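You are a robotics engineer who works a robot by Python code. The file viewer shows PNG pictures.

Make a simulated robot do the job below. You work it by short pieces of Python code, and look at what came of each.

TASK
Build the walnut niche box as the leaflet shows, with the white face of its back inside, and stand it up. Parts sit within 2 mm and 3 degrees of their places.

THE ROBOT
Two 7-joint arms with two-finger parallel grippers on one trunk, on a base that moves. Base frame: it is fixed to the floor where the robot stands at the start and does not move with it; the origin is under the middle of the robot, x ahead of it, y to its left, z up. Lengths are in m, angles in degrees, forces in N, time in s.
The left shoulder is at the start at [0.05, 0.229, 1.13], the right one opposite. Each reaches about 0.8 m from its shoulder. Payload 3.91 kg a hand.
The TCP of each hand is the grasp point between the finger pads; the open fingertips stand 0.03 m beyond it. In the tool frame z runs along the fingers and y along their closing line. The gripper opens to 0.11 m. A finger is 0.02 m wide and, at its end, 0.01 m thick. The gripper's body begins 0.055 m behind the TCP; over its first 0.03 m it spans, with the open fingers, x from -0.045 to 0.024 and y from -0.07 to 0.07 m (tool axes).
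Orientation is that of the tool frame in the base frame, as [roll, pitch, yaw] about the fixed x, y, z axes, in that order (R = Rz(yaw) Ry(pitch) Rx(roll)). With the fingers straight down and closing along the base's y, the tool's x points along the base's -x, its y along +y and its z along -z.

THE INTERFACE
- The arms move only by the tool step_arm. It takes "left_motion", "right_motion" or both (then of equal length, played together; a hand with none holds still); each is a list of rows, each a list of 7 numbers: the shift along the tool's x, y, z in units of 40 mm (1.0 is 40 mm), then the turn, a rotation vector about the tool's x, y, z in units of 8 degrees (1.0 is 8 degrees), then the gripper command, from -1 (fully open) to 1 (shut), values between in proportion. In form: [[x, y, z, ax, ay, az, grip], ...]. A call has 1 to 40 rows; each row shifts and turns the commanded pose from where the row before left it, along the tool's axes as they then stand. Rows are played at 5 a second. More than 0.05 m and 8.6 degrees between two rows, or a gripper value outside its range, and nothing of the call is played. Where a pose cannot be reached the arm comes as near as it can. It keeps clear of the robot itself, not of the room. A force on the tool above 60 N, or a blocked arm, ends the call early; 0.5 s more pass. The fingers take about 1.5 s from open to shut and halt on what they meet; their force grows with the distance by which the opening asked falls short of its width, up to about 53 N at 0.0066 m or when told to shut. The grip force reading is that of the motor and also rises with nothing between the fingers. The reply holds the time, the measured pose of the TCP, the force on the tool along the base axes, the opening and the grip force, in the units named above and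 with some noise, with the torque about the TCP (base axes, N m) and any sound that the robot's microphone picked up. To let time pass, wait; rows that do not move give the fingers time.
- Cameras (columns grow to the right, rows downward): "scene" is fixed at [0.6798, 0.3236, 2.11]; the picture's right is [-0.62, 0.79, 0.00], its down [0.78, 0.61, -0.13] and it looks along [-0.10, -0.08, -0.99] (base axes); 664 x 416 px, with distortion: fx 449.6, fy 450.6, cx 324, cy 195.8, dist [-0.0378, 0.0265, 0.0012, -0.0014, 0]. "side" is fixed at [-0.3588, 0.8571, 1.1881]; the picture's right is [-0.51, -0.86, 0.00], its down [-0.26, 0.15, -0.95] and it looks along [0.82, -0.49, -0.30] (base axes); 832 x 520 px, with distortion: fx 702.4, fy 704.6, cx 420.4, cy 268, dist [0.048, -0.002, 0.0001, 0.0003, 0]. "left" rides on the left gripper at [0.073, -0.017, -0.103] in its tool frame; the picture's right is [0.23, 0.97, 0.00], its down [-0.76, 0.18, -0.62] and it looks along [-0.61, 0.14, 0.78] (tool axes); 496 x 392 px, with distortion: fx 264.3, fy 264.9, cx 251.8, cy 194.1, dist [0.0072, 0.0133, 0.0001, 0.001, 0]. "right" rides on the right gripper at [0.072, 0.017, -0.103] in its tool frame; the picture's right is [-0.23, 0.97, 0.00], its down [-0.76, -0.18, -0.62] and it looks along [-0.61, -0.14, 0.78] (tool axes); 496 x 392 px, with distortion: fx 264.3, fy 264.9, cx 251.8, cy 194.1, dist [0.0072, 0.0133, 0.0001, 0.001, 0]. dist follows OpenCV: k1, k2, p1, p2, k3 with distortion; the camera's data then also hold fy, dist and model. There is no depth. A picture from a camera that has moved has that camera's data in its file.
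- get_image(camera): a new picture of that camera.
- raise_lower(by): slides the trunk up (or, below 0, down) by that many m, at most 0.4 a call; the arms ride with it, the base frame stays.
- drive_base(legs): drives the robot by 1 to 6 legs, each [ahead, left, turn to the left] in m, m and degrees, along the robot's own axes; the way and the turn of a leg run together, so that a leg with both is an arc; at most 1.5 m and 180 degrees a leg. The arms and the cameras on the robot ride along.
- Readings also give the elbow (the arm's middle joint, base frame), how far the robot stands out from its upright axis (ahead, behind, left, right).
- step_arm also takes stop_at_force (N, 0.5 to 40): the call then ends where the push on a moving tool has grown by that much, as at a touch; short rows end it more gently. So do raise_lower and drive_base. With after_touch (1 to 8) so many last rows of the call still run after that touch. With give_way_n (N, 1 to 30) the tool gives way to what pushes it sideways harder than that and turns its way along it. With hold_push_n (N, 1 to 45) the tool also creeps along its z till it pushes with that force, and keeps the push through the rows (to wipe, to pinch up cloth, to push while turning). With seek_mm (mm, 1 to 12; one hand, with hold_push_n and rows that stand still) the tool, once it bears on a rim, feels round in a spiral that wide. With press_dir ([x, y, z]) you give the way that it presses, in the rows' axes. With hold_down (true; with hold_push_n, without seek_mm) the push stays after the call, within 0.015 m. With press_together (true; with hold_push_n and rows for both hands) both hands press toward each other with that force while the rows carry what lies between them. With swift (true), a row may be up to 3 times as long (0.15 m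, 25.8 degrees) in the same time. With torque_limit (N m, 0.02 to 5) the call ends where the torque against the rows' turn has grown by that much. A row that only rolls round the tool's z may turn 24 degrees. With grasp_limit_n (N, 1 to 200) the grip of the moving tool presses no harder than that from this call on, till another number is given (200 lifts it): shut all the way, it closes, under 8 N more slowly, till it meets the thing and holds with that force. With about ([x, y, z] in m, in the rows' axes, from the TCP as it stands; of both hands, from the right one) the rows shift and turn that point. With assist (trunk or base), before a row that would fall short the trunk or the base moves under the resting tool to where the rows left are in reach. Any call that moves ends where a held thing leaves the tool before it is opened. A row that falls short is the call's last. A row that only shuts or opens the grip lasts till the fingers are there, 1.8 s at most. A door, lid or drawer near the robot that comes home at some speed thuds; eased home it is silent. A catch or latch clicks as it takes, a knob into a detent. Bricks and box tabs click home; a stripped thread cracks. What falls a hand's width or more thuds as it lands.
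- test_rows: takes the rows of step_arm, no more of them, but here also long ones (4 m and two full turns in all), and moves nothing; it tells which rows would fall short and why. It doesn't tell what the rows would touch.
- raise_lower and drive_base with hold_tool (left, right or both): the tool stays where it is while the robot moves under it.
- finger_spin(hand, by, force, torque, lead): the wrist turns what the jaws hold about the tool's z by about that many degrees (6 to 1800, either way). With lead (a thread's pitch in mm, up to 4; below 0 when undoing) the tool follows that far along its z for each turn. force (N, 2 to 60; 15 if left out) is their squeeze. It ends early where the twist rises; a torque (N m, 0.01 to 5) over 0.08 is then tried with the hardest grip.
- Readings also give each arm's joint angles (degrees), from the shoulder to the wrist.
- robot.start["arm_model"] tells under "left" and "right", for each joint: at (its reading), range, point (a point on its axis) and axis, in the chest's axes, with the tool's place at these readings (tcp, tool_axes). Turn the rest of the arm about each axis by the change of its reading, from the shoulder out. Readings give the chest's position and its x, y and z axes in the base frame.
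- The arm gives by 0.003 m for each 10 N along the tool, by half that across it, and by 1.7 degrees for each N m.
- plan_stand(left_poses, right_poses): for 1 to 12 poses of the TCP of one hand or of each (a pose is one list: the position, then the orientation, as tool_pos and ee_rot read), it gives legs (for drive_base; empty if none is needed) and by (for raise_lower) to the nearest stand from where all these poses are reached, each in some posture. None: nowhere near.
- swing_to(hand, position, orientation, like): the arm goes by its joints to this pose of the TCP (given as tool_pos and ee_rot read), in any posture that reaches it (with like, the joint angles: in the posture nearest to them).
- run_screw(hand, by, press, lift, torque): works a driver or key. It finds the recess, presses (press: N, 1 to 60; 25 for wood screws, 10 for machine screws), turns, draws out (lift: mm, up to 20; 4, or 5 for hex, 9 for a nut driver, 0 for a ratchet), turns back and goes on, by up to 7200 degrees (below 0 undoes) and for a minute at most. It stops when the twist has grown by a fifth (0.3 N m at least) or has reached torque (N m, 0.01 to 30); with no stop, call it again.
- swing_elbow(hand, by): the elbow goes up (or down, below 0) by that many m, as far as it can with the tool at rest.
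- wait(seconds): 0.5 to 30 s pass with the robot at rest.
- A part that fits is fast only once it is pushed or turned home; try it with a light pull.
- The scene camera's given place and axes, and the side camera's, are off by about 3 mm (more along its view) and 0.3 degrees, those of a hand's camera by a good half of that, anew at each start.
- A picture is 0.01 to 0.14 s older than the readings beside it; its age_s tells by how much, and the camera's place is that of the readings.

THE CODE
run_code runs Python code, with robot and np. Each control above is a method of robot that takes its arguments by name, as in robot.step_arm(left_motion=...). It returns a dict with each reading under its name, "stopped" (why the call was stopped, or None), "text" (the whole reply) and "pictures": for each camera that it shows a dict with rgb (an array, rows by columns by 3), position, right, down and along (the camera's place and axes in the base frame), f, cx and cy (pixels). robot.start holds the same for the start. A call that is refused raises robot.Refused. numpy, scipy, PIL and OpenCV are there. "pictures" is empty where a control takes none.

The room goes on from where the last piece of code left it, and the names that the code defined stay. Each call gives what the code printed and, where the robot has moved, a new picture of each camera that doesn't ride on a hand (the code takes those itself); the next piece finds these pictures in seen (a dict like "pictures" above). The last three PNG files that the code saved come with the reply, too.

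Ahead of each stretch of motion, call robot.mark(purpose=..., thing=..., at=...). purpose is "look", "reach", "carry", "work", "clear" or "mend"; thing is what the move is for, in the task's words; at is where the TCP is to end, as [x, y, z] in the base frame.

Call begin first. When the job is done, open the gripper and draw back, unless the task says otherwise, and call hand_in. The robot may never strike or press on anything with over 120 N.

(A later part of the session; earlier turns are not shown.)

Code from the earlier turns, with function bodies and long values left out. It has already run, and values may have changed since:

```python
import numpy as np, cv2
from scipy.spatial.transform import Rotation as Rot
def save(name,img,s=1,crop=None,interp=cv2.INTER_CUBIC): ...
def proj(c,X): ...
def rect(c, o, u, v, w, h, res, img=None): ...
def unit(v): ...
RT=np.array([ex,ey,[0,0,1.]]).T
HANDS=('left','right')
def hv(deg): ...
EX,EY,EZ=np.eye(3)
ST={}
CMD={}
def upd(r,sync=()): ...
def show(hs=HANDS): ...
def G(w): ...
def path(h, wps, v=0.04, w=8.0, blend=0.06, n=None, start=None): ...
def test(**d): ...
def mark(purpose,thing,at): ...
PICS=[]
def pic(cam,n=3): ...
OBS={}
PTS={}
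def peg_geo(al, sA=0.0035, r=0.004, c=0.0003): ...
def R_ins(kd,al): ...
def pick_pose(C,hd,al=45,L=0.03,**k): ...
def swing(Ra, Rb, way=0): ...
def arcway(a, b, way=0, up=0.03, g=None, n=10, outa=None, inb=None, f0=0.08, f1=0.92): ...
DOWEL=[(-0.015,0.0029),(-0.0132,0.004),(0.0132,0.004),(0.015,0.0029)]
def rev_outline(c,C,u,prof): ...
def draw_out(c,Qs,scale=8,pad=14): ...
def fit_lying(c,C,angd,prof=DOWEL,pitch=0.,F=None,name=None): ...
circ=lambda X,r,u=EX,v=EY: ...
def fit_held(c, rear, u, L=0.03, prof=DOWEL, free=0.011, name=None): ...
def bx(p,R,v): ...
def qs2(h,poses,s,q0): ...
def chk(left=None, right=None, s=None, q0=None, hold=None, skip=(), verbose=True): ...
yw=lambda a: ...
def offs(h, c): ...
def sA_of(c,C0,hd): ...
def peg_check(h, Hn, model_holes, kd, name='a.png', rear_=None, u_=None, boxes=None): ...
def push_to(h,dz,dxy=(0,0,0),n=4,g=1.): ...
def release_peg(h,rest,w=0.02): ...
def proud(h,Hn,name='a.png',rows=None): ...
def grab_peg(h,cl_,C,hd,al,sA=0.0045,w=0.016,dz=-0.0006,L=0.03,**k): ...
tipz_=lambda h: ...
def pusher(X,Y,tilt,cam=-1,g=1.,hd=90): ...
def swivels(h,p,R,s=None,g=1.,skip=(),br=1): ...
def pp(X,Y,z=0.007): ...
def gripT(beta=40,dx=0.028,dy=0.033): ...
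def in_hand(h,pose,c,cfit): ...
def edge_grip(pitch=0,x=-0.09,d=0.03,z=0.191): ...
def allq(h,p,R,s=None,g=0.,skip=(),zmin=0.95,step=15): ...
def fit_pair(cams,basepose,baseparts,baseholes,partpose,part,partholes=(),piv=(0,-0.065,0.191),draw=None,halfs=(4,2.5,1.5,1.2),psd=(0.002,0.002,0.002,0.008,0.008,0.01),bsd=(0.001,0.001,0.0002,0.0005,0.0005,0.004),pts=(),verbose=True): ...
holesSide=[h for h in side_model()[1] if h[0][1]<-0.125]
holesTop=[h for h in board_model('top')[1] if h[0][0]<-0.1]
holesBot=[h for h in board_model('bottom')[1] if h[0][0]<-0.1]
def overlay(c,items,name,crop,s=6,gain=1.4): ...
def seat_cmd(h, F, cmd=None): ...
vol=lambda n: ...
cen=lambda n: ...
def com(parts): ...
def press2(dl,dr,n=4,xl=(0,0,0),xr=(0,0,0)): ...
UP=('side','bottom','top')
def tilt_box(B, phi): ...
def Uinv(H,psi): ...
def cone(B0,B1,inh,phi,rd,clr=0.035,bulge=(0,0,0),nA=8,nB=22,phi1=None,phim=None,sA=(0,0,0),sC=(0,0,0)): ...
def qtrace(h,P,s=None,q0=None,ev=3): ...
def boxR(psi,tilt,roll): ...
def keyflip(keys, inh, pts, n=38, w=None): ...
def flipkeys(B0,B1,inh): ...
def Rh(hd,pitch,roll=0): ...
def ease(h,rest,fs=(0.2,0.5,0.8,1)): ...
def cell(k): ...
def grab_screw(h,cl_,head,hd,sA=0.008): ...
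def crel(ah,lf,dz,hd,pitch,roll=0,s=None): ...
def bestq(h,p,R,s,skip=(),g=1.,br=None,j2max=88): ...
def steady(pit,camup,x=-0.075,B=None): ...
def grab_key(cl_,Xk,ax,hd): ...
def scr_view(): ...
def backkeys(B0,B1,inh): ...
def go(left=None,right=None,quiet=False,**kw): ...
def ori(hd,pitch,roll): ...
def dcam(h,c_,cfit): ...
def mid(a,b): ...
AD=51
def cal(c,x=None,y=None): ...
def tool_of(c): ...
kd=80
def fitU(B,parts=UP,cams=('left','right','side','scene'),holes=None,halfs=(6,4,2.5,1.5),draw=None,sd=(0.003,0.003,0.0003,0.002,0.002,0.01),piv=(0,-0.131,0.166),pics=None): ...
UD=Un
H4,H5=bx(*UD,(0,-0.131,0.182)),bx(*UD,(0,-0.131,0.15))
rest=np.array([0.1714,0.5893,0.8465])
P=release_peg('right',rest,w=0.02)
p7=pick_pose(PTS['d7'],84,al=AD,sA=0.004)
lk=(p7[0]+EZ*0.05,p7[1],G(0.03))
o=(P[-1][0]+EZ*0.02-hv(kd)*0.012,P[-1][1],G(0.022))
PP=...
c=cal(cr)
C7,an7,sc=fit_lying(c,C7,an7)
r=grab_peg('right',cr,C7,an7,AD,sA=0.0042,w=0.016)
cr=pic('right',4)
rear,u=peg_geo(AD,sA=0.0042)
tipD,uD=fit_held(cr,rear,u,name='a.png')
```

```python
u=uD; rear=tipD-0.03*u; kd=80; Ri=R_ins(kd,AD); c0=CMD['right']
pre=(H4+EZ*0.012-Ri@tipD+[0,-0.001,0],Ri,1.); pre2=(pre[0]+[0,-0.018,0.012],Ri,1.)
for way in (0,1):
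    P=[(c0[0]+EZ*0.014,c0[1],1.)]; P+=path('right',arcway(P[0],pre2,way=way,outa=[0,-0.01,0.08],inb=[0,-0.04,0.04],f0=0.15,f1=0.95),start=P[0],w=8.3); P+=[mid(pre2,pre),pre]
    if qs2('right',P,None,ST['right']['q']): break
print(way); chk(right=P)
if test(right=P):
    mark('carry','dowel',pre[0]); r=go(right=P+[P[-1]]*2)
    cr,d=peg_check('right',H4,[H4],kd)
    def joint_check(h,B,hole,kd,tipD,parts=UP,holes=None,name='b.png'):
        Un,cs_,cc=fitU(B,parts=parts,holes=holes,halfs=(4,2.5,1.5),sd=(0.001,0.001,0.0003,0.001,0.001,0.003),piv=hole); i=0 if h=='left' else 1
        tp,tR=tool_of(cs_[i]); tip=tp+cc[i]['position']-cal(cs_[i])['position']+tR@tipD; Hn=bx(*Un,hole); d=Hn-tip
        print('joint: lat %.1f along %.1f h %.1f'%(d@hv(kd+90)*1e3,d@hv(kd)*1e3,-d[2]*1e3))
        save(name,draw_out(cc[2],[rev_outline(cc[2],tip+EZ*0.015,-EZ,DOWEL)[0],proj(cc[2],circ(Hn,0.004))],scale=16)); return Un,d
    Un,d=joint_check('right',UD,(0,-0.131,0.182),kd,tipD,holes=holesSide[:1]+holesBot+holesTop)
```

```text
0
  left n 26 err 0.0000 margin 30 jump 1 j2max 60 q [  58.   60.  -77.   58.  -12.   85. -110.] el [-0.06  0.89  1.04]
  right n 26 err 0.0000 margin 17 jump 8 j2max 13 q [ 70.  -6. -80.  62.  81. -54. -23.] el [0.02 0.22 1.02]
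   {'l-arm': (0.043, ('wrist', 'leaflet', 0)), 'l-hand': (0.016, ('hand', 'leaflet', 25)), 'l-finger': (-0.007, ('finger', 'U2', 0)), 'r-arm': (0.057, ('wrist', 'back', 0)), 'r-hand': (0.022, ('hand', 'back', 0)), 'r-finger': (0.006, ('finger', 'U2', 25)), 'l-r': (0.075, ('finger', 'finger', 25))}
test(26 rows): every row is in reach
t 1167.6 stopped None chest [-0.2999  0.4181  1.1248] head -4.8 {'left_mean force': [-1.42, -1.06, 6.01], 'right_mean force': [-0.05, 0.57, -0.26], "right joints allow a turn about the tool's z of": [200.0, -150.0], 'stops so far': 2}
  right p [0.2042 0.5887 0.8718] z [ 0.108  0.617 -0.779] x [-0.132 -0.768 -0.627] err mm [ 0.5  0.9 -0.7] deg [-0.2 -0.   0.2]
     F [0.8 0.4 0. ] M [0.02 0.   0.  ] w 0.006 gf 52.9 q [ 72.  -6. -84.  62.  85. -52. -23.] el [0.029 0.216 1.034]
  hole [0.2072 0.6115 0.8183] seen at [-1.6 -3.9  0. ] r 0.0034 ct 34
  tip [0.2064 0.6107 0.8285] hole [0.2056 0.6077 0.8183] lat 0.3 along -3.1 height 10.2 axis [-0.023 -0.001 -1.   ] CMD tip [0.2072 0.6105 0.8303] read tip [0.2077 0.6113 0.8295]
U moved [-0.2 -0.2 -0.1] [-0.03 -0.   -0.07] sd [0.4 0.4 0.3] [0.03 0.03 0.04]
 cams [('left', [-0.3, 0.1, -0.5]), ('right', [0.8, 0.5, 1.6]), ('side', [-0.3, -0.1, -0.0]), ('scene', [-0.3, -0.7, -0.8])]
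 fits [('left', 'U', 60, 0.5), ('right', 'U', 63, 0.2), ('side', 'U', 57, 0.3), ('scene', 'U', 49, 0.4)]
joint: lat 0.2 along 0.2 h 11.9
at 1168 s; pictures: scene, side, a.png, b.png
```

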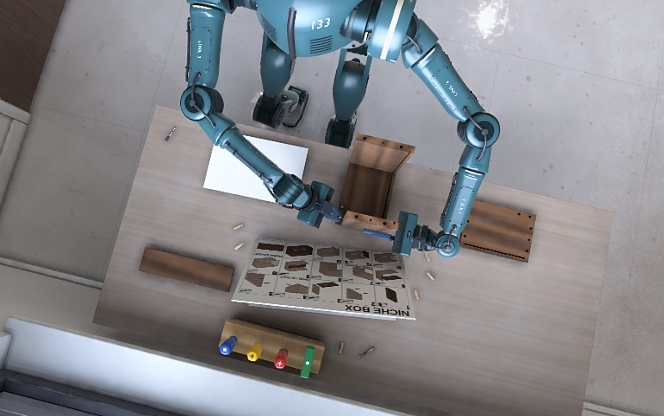

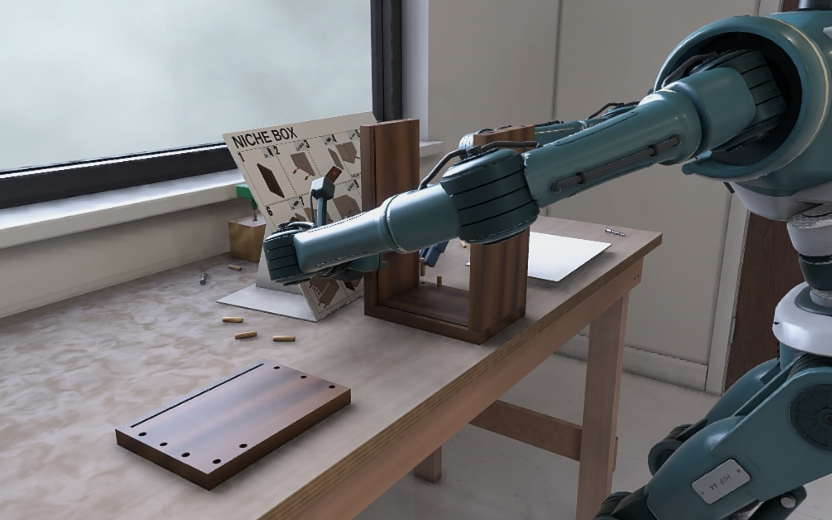

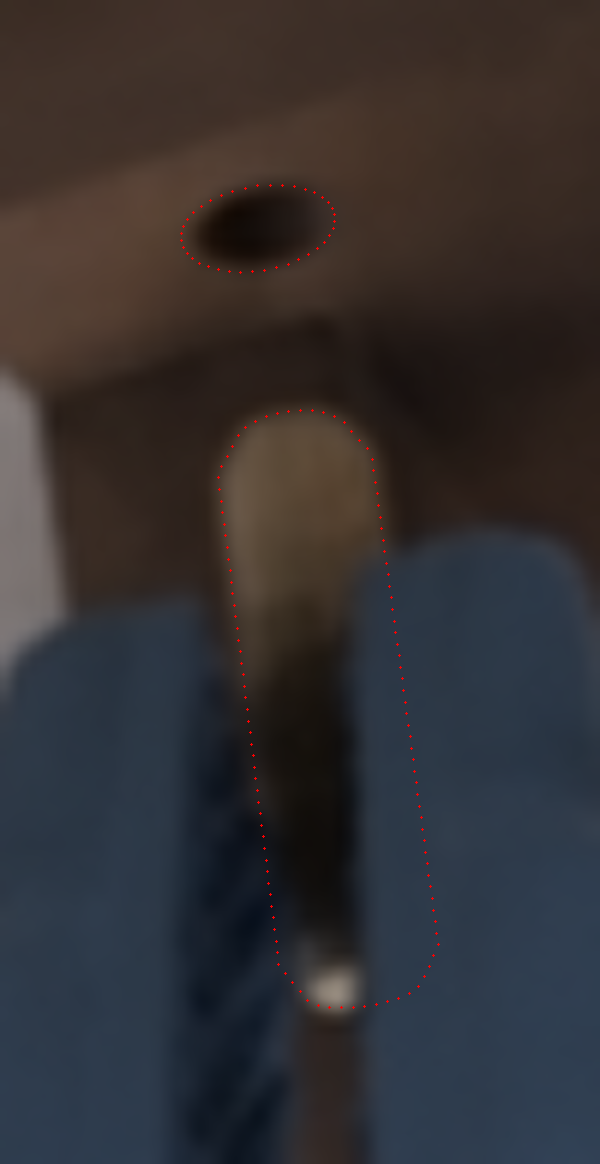

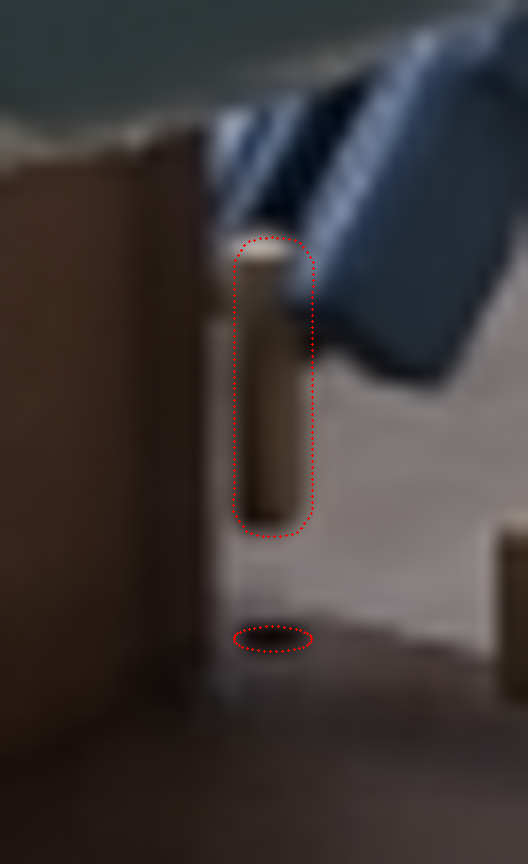

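```python
def enter2(h,kd,lat,along,height,tipD,uD,depth=0.005):
    c0=CMD[h]; uw=c0[1]@uD; Q=Rot.from_rotvec(np.cross(uw,-EZ)).as_matrix(); Rn=Q@c0[1]
    p0=c0[0]+c0[1]@tipD-Rn@tipD+hv(kd+90)*lat+hv(kd)*along; face=p0-EZ*height
    P=[(p0-EZ*height*0.3,Rn,1.),(p0-EZ*height*0.7,Rn,1.)]+[(face-EZ*d_,Rn,1.) for d_ in (-0.001,0.001,0.003,depth)]
    z0=(ST[h]['p']+ST[h]['R']@tipD)[2]; r=go(**{h:P+[P[-1]]*2},quiet=True); Fm=np.array(r[h+'_mean force'])@RT
    dep=z0-(ST[h]['p']+ST[h]['R']@tipD)[2]-height
    print('F',Fm.round(1),'in %.1f'%(dep*1e3),'err',((ST[h]['p']-CMD[h][0])*1e3).round(1)); return face,Fm,dep
mark('work','dowel',CMD['right'][0]-EZ*0.024); face,Fm,dep=enter2('right',kd,0.0,-0.0003,0.012,tipD,uD)
if dep>0.0015 and Fm[2]<6.5:
    z0=ST['right']['p'][2]; Fm=push_to('right',0.011,dxy=np.r_[Fm[:2]*0.0004,0]+[-0.0004,-0.0016,0]); print((z0-ST['right']['p'][2])*1e3)
    Fm=push_to('right',0.0125,dxy=np.r_[Fm[:2]*0.0003,0]+[-0.0004,-0.0018,0]); print((z0-ST['right']['p'][2])*1e3)
cd=pic('side',5); save('b.png',cd['rgb']*1.4,16,crop=(400,255,460,300))
```

```text
F [ 0.4 -0.3  3.4] in 2.9 err [0.  1.  1.2]
F [-0.1  1.1 13.1] p [0.2027 0.5886 0.8516] M [ 0.34 -0.02 -0.02] w 0.006 cmd [0.2024 0.586  0.8445] None {}
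5.099999999999993
F [ 0.5  1.5 24.3] p [0.2025 0.5874 0.8459] M [0.49 0.04 0.16] w 0.006 cmd [0.202  0.5845 0.832 ] None {}
10.800000000000033
at 1172 s; pictures: scene, side, b.png
```

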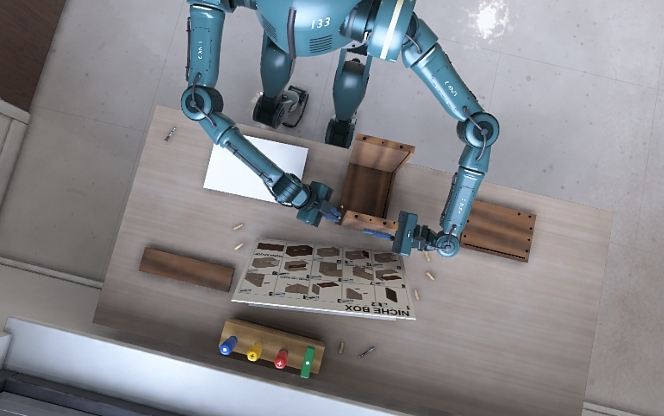

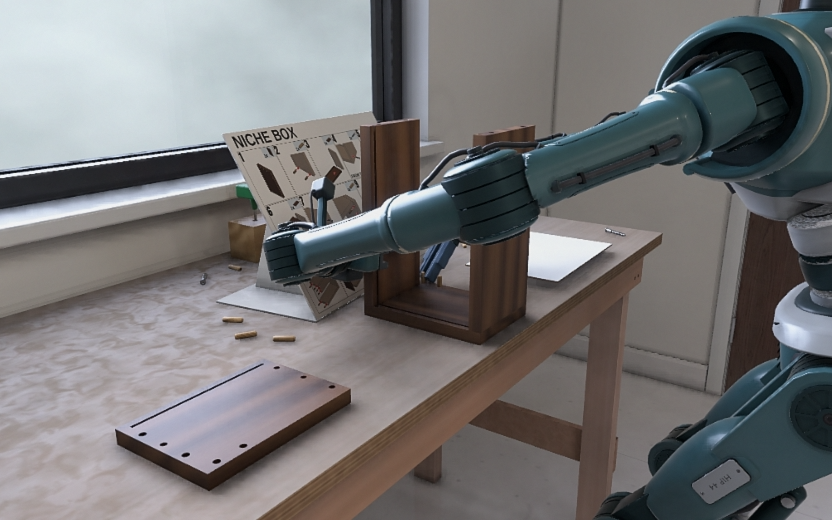

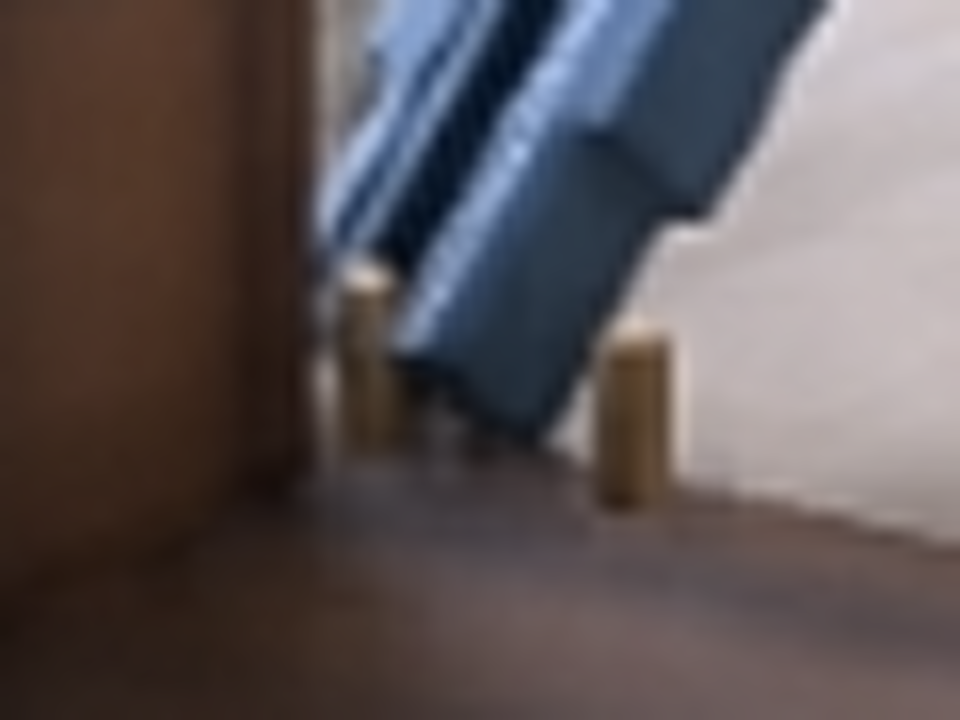

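```python
import os,inspect
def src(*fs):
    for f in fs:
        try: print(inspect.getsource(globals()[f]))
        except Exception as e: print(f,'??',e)
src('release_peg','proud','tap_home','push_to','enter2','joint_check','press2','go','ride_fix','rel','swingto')
```

```text
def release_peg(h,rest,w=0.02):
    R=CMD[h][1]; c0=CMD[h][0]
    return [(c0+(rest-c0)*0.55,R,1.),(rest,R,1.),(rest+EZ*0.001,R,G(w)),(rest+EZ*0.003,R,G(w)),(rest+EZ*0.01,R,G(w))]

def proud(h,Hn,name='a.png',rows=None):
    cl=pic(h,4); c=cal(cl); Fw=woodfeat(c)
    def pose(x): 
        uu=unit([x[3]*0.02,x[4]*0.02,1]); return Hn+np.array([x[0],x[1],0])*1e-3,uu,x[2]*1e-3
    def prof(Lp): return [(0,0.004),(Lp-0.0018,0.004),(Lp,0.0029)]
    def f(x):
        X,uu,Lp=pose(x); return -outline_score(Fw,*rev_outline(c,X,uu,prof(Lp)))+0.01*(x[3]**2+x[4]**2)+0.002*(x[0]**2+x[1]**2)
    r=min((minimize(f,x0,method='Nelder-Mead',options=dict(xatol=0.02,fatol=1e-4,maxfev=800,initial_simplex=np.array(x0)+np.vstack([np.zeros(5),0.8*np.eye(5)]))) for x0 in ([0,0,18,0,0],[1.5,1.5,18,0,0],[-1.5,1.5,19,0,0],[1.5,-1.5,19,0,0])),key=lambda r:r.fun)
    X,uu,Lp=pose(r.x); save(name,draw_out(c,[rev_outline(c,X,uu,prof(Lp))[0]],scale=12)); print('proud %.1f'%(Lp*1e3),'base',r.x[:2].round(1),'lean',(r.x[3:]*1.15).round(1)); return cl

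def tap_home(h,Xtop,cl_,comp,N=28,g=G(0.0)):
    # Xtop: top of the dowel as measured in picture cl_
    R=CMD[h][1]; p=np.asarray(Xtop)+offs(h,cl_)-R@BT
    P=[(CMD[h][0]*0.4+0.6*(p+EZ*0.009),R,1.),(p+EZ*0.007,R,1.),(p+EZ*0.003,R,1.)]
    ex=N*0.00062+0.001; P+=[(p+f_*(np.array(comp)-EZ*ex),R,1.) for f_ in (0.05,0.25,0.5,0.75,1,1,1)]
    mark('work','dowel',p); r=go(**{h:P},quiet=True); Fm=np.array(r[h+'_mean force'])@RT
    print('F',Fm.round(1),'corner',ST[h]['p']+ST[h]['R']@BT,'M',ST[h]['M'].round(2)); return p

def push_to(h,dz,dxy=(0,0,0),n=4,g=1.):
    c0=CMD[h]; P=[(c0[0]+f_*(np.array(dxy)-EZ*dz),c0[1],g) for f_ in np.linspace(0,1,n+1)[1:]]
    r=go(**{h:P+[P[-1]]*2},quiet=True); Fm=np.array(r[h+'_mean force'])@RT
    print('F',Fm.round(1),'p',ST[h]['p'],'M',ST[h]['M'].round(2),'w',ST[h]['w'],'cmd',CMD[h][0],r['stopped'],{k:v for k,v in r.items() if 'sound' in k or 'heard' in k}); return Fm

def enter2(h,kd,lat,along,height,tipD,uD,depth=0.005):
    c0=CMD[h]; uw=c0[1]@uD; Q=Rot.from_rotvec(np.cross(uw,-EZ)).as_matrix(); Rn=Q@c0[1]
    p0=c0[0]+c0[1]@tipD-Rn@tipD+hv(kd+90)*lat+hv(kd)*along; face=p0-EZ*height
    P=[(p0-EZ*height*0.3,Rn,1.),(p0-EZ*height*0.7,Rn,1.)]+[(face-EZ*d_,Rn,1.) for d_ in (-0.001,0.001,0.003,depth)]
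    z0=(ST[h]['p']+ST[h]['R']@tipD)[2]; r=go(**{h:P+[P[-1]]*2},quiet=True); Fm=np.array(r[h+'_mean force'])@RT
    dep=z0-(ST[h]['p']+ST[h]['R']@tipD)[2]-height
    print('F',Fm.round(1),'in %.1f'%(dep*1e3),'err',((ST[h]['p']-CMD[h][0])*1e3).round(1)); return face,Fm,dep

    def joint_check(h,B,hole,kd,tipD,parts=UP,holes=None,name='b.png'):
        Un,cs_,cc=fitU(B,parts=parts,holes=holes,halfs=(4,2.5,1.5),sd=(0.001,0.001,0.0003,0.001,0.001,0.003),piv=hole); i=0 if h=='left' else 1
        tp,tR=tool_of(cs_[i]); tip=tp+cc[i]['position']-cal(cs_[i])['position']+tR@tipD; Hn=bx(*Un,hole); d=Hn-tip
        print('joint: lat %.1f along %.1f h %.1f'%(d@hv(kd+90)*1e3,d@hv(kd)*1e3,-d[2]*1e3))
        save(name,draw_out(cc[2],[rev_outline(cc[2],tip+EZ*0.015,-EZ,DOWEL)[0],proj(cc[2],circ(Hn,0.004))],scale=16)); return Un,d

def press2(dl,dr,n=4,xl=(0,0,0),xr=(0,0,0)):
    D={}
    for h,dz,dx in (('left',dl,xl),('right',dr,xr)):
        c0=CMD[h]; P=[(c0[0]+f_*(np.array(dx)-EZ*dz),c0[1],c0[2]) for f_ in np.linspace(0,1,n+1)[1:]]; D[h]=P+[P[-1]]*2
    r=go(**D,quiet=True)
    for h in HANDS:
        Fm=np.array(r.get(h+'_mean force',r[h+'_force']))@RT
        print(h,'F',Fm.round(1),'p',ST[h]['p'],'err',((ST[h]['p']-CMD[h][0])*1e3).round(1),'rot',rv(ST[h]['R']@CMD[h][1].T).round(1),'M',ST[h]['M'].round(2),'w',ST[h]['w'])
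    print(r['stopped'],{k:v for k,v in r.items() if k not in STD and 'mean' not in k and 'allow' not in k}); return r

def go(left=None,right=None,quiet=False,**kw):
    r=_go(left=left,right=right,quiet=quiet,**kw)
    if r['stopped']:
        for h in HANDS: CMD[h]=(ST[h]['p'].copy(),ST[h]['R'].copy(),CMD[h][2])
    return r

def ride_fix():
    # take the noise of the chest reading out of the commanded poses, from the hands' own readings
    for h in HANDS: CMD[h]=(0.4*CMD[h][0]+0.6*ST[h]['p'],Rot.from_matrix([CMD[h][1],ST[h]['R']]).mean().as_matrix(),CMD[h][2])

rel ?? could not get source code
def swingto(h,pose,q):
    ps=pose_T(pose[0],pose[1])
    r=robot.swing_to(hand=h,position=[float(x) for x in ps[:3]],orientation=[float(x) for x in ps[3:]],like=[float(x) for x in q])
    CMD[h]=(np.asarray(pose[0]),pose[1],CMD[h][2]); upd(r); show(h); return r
at 1172 s; pictures: none, as the robot has not moved
```

```python
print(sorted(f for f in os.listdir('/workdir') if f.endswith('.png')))
cs=pic('scene',4); cd=pic('side',4)
save('a.png',cv2.resize(cs['rgb'],None,fx=2,fy=2,interpolation=cv2.INTER_CUBIC))
save('b.png',cv2.resize(cd['rgb'],None,fx=1.6,fy=1.6,interpolation=cv2.INTER_CUBIC))
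import re
txt=''.join(open(f'/workdir/lib{i}.py').read() for i in range(1,11))
def gsrc(n):
    m=[x for x in re.finditer(r'^def '+n+r'\(.*?(?=^\S)',txt+'\nX',re.S|re.M)]
    print(m[-1].group(0) if m else n+' none')
for n in ('chk','clear','sols','lsols','apath','arcway','swing','rel','Rzx','wbox','mkobj','fit_scene'): gsrc(n)
```

```text
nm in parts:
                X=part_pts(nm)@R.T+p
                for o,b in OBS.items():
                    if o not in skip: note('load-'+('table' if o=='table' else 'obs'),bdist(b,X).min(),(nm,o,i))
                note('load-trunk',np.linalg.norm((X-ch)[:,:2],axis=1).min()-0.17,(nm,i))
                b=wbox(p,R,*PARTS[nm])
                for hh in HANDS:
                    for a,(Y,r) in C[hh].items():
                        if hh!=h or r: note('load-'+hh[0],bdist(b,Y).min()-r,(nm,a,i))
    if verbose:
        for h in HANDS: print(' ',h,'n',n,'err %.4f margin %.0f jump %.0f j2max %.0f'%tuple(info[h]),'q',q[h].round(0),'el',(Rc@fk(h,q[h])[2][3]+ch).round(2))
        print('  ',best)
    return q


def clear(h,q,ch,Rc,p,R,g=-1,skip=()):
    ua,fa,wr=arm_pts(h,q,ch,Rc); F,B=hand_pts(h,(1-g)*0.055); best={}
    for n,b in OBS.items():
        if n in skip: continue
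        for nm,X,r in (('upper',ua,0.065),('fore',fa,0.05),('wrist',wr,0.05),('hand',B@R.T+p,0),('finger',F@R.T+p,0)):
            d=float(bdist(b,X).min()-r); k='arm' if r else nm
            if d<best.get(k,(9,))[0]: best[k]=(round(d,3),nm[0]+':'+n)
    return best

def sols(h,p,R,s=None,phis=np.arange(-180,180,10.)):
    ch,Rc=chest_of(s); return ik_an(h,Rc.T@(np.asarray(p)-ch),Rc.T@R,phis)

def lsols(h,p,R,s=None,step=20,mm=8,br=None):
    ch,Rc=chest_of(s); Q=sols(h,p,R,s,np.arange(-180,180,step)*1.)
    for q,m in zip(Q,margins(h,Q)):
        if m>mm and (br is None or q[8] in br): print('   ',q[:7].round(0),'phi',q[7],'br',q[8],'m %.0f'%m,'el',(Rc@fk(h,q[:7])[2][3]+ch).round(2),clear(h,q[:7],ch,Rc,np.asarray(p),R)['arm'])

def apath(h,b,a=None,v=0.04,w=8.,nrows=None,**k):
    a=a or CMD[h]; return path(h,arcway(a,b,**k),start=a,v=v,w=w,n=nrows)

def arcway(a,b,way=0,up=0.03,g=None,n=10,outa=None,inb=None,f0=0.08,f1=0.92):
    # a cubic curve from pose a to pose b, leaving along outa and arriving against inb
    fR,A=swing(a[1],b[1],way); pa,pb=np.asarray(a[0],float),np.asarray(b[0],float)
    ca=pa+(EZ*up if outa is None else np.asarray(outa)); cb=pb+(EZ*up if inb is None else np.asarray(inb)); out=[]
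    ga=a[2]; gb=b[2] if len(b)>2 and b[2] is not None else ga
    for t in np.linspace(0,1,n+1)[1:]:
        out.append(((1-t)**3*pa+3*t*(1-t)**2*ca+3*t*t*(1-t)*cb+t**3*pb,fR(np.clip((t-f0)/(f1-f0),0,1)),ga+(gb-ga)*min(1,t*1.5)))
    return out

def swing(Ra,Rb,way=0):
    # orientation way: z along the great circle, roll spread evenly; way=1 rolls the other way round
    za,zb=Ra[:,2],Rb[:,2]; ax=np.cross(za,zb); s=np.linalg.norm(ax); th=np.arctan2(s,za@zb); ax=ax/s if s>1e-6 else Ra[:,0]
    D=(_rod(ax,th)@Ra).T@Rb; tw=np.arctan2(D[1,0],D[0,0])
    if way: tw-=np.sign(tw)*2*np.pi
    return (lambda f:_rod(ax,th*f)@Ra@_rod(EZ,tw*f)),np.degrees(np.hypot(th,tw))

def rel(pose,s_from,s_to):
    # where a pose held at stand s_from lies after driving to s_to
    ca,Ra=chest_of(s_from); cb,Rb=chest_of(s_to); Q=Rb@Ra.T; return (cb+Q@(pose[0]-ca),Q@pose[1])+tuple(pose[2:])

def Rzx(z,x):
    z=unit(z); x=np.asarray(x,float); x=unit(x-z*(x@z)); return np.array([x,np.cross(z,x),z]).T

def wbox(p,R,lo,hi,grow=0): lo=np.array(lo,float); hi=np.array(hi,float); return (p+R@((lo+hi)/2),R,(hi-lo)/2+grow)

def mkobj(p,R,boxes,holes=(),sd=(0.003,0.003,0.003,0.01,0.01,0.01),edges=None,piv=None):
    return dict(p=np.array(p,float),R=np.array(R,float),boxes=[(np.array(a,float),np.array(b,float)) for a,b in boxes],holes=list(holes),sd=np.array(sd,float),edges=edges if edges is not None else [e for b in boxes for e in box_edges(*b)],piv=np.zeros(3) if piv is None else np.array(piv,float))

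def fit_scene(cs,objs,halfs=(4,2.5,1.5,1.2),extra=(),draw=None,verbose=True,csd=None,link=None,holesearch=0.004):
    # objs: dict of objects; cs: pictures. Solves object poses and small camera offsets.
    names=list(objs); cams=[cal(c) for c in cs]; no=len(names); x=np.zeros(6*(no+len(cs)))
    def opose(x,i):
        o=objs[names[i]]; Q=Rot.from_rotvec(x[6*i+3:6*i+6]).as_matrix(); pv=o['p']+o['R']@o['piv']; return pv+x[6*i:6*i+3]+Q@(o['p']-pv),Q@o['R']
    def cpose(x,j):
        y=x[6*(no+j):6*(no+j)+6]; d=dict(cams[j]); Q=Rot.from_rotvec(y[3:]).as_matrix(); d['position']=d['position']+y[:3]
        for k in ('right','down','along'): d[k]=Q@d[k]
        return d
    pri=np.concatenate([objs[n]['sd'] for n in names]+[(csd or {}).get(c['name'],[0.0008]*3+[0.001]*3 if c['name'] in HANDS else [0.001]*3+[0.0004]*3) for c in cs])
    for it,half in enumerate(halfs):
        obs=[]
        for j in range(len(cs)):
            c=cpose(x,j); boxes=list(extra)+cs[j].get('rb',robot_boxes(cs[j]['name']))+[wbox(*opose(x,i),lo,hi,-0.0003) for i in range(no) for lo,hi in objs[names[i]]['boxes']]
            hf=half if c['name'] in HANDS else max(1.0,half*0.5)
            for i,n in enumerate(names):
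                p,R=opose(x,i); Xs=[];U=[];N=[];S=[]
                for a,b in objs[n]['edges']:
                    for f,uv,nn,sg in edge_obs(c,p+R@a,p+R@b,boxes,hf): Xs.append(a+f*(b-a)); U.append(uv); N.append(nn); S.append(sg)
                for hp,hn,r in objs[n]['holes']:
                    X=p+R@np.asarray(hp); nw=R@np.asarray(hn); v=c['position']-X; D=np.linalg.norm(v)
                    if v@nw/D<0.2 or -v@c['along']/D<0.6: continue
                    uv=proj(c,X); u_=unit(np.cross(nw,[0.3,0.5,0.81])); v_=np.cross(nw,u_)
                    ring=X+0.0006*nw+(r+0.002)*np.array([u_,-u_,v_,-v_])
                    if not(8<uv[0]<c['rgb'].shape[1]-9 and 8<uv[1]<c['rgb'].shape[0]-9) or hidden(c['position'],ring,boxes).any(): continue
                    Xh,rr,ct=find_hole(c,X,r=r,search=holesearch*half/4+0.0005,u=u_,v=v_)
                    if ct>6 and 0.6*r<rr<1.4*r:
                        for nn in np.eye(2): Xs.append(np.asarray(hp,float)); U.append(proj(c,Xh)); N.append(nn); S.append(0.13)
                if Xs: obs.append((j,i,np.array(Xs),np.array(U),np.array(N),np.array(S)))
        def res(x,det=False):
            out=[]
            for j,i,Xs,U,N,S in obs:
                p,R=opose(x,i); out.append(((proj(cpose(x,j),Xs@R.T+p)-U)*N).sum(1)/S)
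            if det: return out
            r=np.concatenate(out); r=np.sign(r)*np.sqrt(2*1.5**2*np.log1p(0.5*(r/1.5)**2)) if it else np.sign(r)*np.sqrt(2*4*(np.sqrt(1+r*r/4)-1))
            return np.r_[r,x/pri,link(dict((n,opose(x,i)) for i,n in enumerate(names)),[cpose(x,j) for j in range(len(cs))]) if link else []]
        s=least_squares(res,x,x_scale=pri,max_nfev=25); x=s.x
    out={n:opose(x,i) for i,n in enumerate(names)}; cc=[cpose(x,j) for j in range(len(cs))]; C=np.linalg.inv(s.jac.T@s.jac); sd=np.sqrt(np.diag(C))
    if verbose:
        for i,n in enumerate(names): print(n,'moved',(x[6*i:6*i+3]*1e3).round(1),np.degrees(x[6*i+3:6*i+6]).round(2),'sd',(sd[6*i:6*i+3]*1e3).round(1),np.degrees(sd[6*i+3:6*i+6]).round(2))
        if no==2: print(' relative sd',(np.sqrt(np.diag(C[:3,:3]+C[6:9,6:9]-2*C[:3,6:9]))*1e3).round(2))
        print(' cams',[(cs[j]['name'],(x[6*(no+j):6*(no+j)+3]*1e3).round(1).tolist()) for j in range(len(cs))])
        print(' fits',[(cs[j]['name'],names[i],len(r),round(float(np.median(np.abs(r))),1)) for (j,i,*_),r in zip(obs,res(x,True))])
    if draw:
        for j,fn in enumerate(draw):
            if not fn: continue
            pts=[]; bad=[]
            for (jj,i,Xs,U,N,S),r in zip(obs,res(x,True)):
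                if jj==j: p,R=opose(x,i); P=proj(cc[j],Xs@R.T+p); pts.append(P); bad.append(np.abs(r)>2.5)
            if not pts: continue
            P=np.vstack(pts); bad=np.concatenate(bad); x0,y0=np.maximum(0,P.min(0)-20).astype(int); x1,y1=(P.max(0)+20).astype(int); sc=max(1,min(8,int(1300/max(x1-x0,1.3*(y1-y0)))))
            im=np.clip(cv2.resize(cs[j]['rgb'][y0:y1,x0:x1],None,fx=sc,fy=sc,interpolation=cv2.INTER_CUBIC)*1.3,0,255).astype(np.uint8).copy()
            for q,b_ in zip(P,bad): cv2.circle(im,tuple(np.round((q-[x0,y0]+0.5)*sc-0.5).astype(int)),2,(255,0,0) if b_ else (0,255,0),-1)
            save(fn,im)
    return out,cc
at 1172 s; pictures: a.png, b.png
```

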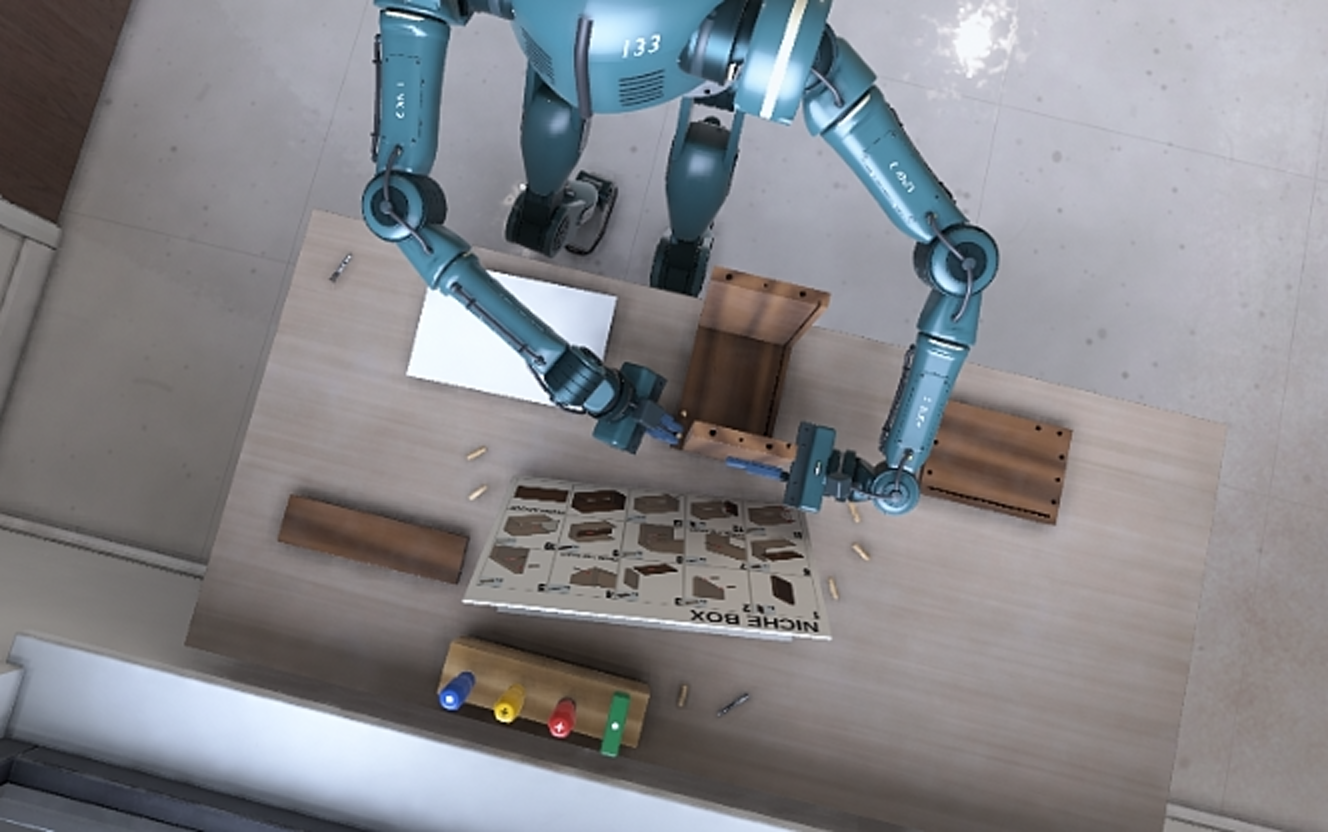

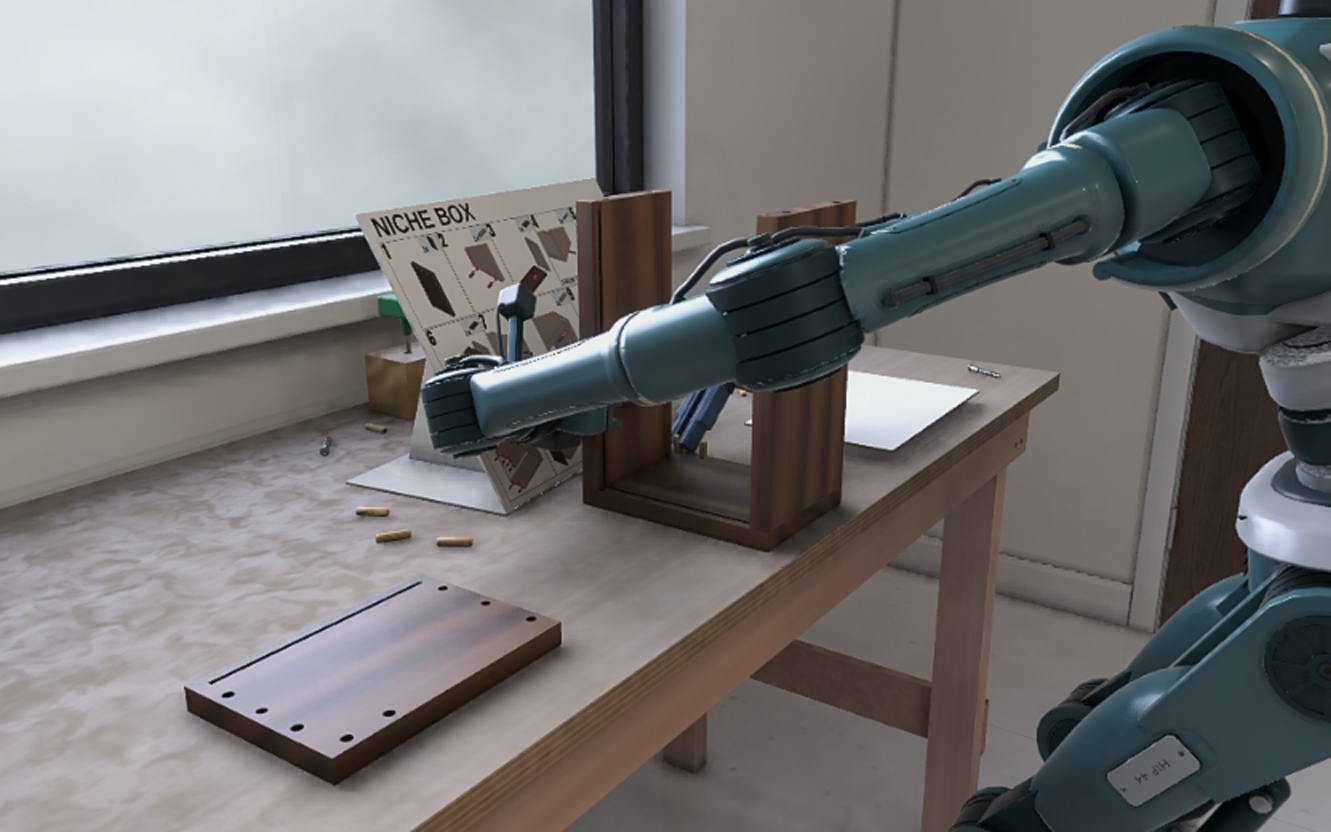

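```python
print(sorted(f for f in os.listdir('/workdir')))
gsrc('chk'); gsrc('hand_pts'); gsrc('robot_boxes'); gsrc('part_pts')
show()
```

```text
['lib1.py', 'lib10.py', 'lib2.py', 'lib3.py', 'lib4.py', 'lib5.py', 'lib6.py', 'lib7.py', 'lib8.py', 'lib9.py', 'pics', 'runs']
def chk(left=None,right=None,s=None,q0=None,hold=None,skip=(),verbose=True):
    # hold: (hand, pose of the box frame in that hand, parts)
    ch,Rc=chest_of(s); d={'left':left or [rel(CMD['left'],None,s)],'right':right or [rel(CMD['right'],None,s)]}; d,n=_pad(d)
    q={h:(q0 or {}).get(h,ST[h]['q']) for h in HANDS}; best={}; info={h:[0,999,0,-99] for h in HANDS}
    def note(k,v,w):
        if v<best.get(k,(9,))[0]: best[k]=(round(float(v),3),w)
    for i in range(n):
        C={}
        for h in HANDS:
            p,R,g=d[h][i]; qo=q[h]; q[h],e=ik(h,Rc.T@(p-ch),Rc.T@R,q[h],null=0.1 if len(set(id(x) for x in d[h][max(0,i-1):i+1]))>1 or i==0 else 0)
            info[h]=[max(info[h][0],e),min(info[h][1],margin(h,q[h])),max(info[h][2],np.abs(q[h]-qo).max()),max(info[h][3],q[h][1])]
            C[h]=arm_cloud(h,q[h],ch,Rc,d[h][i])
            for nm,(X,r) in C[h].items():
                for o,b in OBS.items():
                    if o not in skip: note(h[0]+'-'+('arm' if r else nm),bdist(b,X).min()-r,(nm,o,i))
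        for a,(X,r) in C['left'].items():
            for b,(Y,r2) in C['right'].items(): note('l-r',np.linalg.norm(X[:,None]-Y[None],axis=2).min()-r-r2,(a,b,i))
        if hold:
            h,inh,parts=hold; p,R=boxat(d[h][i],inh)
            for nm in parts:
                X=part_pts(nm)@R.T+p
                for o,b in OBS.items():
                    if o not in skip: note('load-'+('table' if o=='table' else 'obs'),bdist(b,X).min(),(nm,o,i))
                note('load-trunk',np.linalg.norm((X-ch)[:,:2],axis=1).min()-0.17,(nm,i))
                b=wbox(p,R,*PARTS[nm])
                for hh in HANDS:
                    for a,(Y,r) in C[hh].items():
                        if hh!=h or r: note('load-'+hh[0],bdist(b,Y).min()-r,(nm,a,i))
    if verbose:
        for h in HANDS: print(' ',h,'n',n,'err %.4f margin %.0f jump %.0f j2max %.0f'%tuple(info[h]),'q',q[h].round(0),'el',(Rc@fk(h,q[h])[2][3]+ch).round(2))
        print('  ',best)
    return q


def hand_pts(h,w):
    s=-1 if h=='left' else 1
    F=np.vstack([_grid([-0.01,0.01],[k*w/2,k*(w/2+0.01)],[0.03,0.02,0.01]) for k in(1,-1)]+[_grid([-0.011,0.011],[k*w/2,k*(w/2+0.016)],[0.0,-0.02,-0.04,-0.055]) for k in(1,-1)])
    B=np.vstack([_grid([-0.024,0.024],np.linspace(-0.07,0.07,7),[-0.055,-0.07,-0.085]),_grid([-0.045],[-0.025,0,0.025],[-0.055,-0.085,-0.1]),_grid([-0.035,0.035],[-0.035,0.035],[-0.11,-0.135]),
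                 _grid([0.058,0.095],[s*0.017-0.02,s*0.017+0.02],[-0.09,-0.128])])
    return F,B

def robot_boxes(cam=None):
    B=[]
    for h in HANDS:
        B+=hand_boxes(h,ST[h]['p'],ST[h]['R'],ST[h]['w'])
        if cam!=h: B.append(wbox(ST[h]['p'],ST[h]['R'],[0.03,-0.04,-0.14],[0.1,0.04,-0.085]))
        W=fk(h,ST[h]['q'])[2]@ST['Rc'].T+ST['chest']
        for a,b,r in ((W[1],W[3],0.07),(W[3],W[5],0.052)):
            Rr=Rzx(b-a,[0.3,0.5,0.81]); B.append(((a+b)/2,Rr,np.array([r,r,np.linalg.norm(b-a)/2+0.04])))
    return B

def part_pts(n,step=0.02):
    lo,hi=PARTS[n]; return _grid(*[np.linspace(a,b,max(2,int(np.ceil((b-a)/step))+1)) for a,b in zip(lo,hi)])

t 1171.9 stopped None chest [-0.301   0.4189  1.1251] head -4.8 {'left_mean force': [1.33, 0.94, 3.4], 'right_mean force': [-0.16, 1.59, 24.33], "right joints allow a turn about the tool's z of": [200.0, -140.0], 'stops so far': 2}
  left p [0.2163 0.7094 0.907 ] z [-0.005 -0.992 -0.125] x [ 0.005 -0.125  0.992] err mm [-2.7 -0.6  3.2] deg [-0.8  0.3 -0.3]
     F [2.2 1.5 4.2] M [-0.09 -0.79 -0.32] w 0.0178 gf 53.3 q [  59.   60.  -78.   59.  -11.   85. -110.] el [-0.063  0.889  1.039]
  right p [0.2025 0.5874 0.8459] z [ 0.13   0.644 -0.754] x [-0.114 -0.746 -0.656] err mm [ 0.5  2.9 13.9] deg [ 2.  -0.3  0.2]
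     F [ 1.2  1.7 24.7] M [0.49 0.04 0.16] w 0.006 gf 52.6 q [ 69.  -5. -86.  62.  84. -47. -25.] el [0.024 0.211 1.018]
at 1172 s; pictures: none, as the robot has not moved
```

```python
print(sorted(os.listdir('/workdir/pics'))[:60], len(os.listdir('/workdir/pics')))
TL=np.array([0.412,0.828,1.064]);TR_=np.array([0.466,0.411,1.063]);BL=np.array([0.26,0.812,0.81]);
cen_=np.array([0.364,0.614,0.939]); nrm=OBS['leaflet'][1][:,2]; nrm=nrm*np.sign(-nrm[0])
L=[]
for c in PICS:
    if c['name'] in HANDS:
        v=c['position']-cen_; D=np.linalg.norm(v)
        if v@nrm/D>0.6 and -v@c['along']/D>0.8: L.append((round(D,2),c['id'],c['name'],c['t'],round(v@nrm/D,2)))
print(sorted(L)[:25])
```

```text
[] 0
[(np.float64(0.53), 11, 'left', 33.5, np.float64(0.73)), (np.float64(0.53), 15, 'left', 38.9, np.float64(0.73)), (np.float64(0.53), 17, 'left', 39.4, np.float64(0.73)), (np.float64(0.53), 19, 'left', 39.9, np.float64(0.73)), (np.float64(0.53), 21, 'left', 40.5, np.float64(0.73)), (np.float64(0.53), 27, 'left', 49.2, np.float64(0.73)), (np.float64(0.53), 35, 'left', 68.1, np.float64(0.73)), (np.float64(0.53), 40, 'left', 75.5, np.float64(0.73)), (np.float64(0.56), 2, 'left', 0, np.float64(1.0)), (np.float64(0.71), 96, 'left', 381.8, np.float64(0.68)), (np.float64(0.72), 98, 'left', 445.1, np.float64(0.64)), (np.float64(0.74), 90, 'left', 154.9, np.float64(0.64)), (np.float64(0.75), 87, 'left', 153.6, np.float64(0.64)), (np.float64(0.75), 180, 'left', 784.6, np.float64(0.6))]
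at 1172 s; pictures: none, as the robot has not moved
```

```python
TL=np.array([0.412,0.828,1.064]);TR_=np.array([0.466,0.411,1.063]);BL=np.array([0.26,0.812,0.81]); BR=np.array([0.314,0.396,0.81])
u_=unit(TR_-TL); v_=unit(BL-TL)
for i,nm in ((2,'a.png'),(11,'b.png')):
    im=rect(PICS[i],TL,u_,v_,0.42,0.30,0.0003); save(nm,np.clip(im*1.2,0,255))
sc=[c for c in PICS if c['name']=='scene'][0]
save('c.png',np.clip(rect(sc,TL,u_,v_,0.42,0.30,0.0003)*1.3,0,255))
```

```text
at 1172 s; pictures: a.png, b.png, c.png
```

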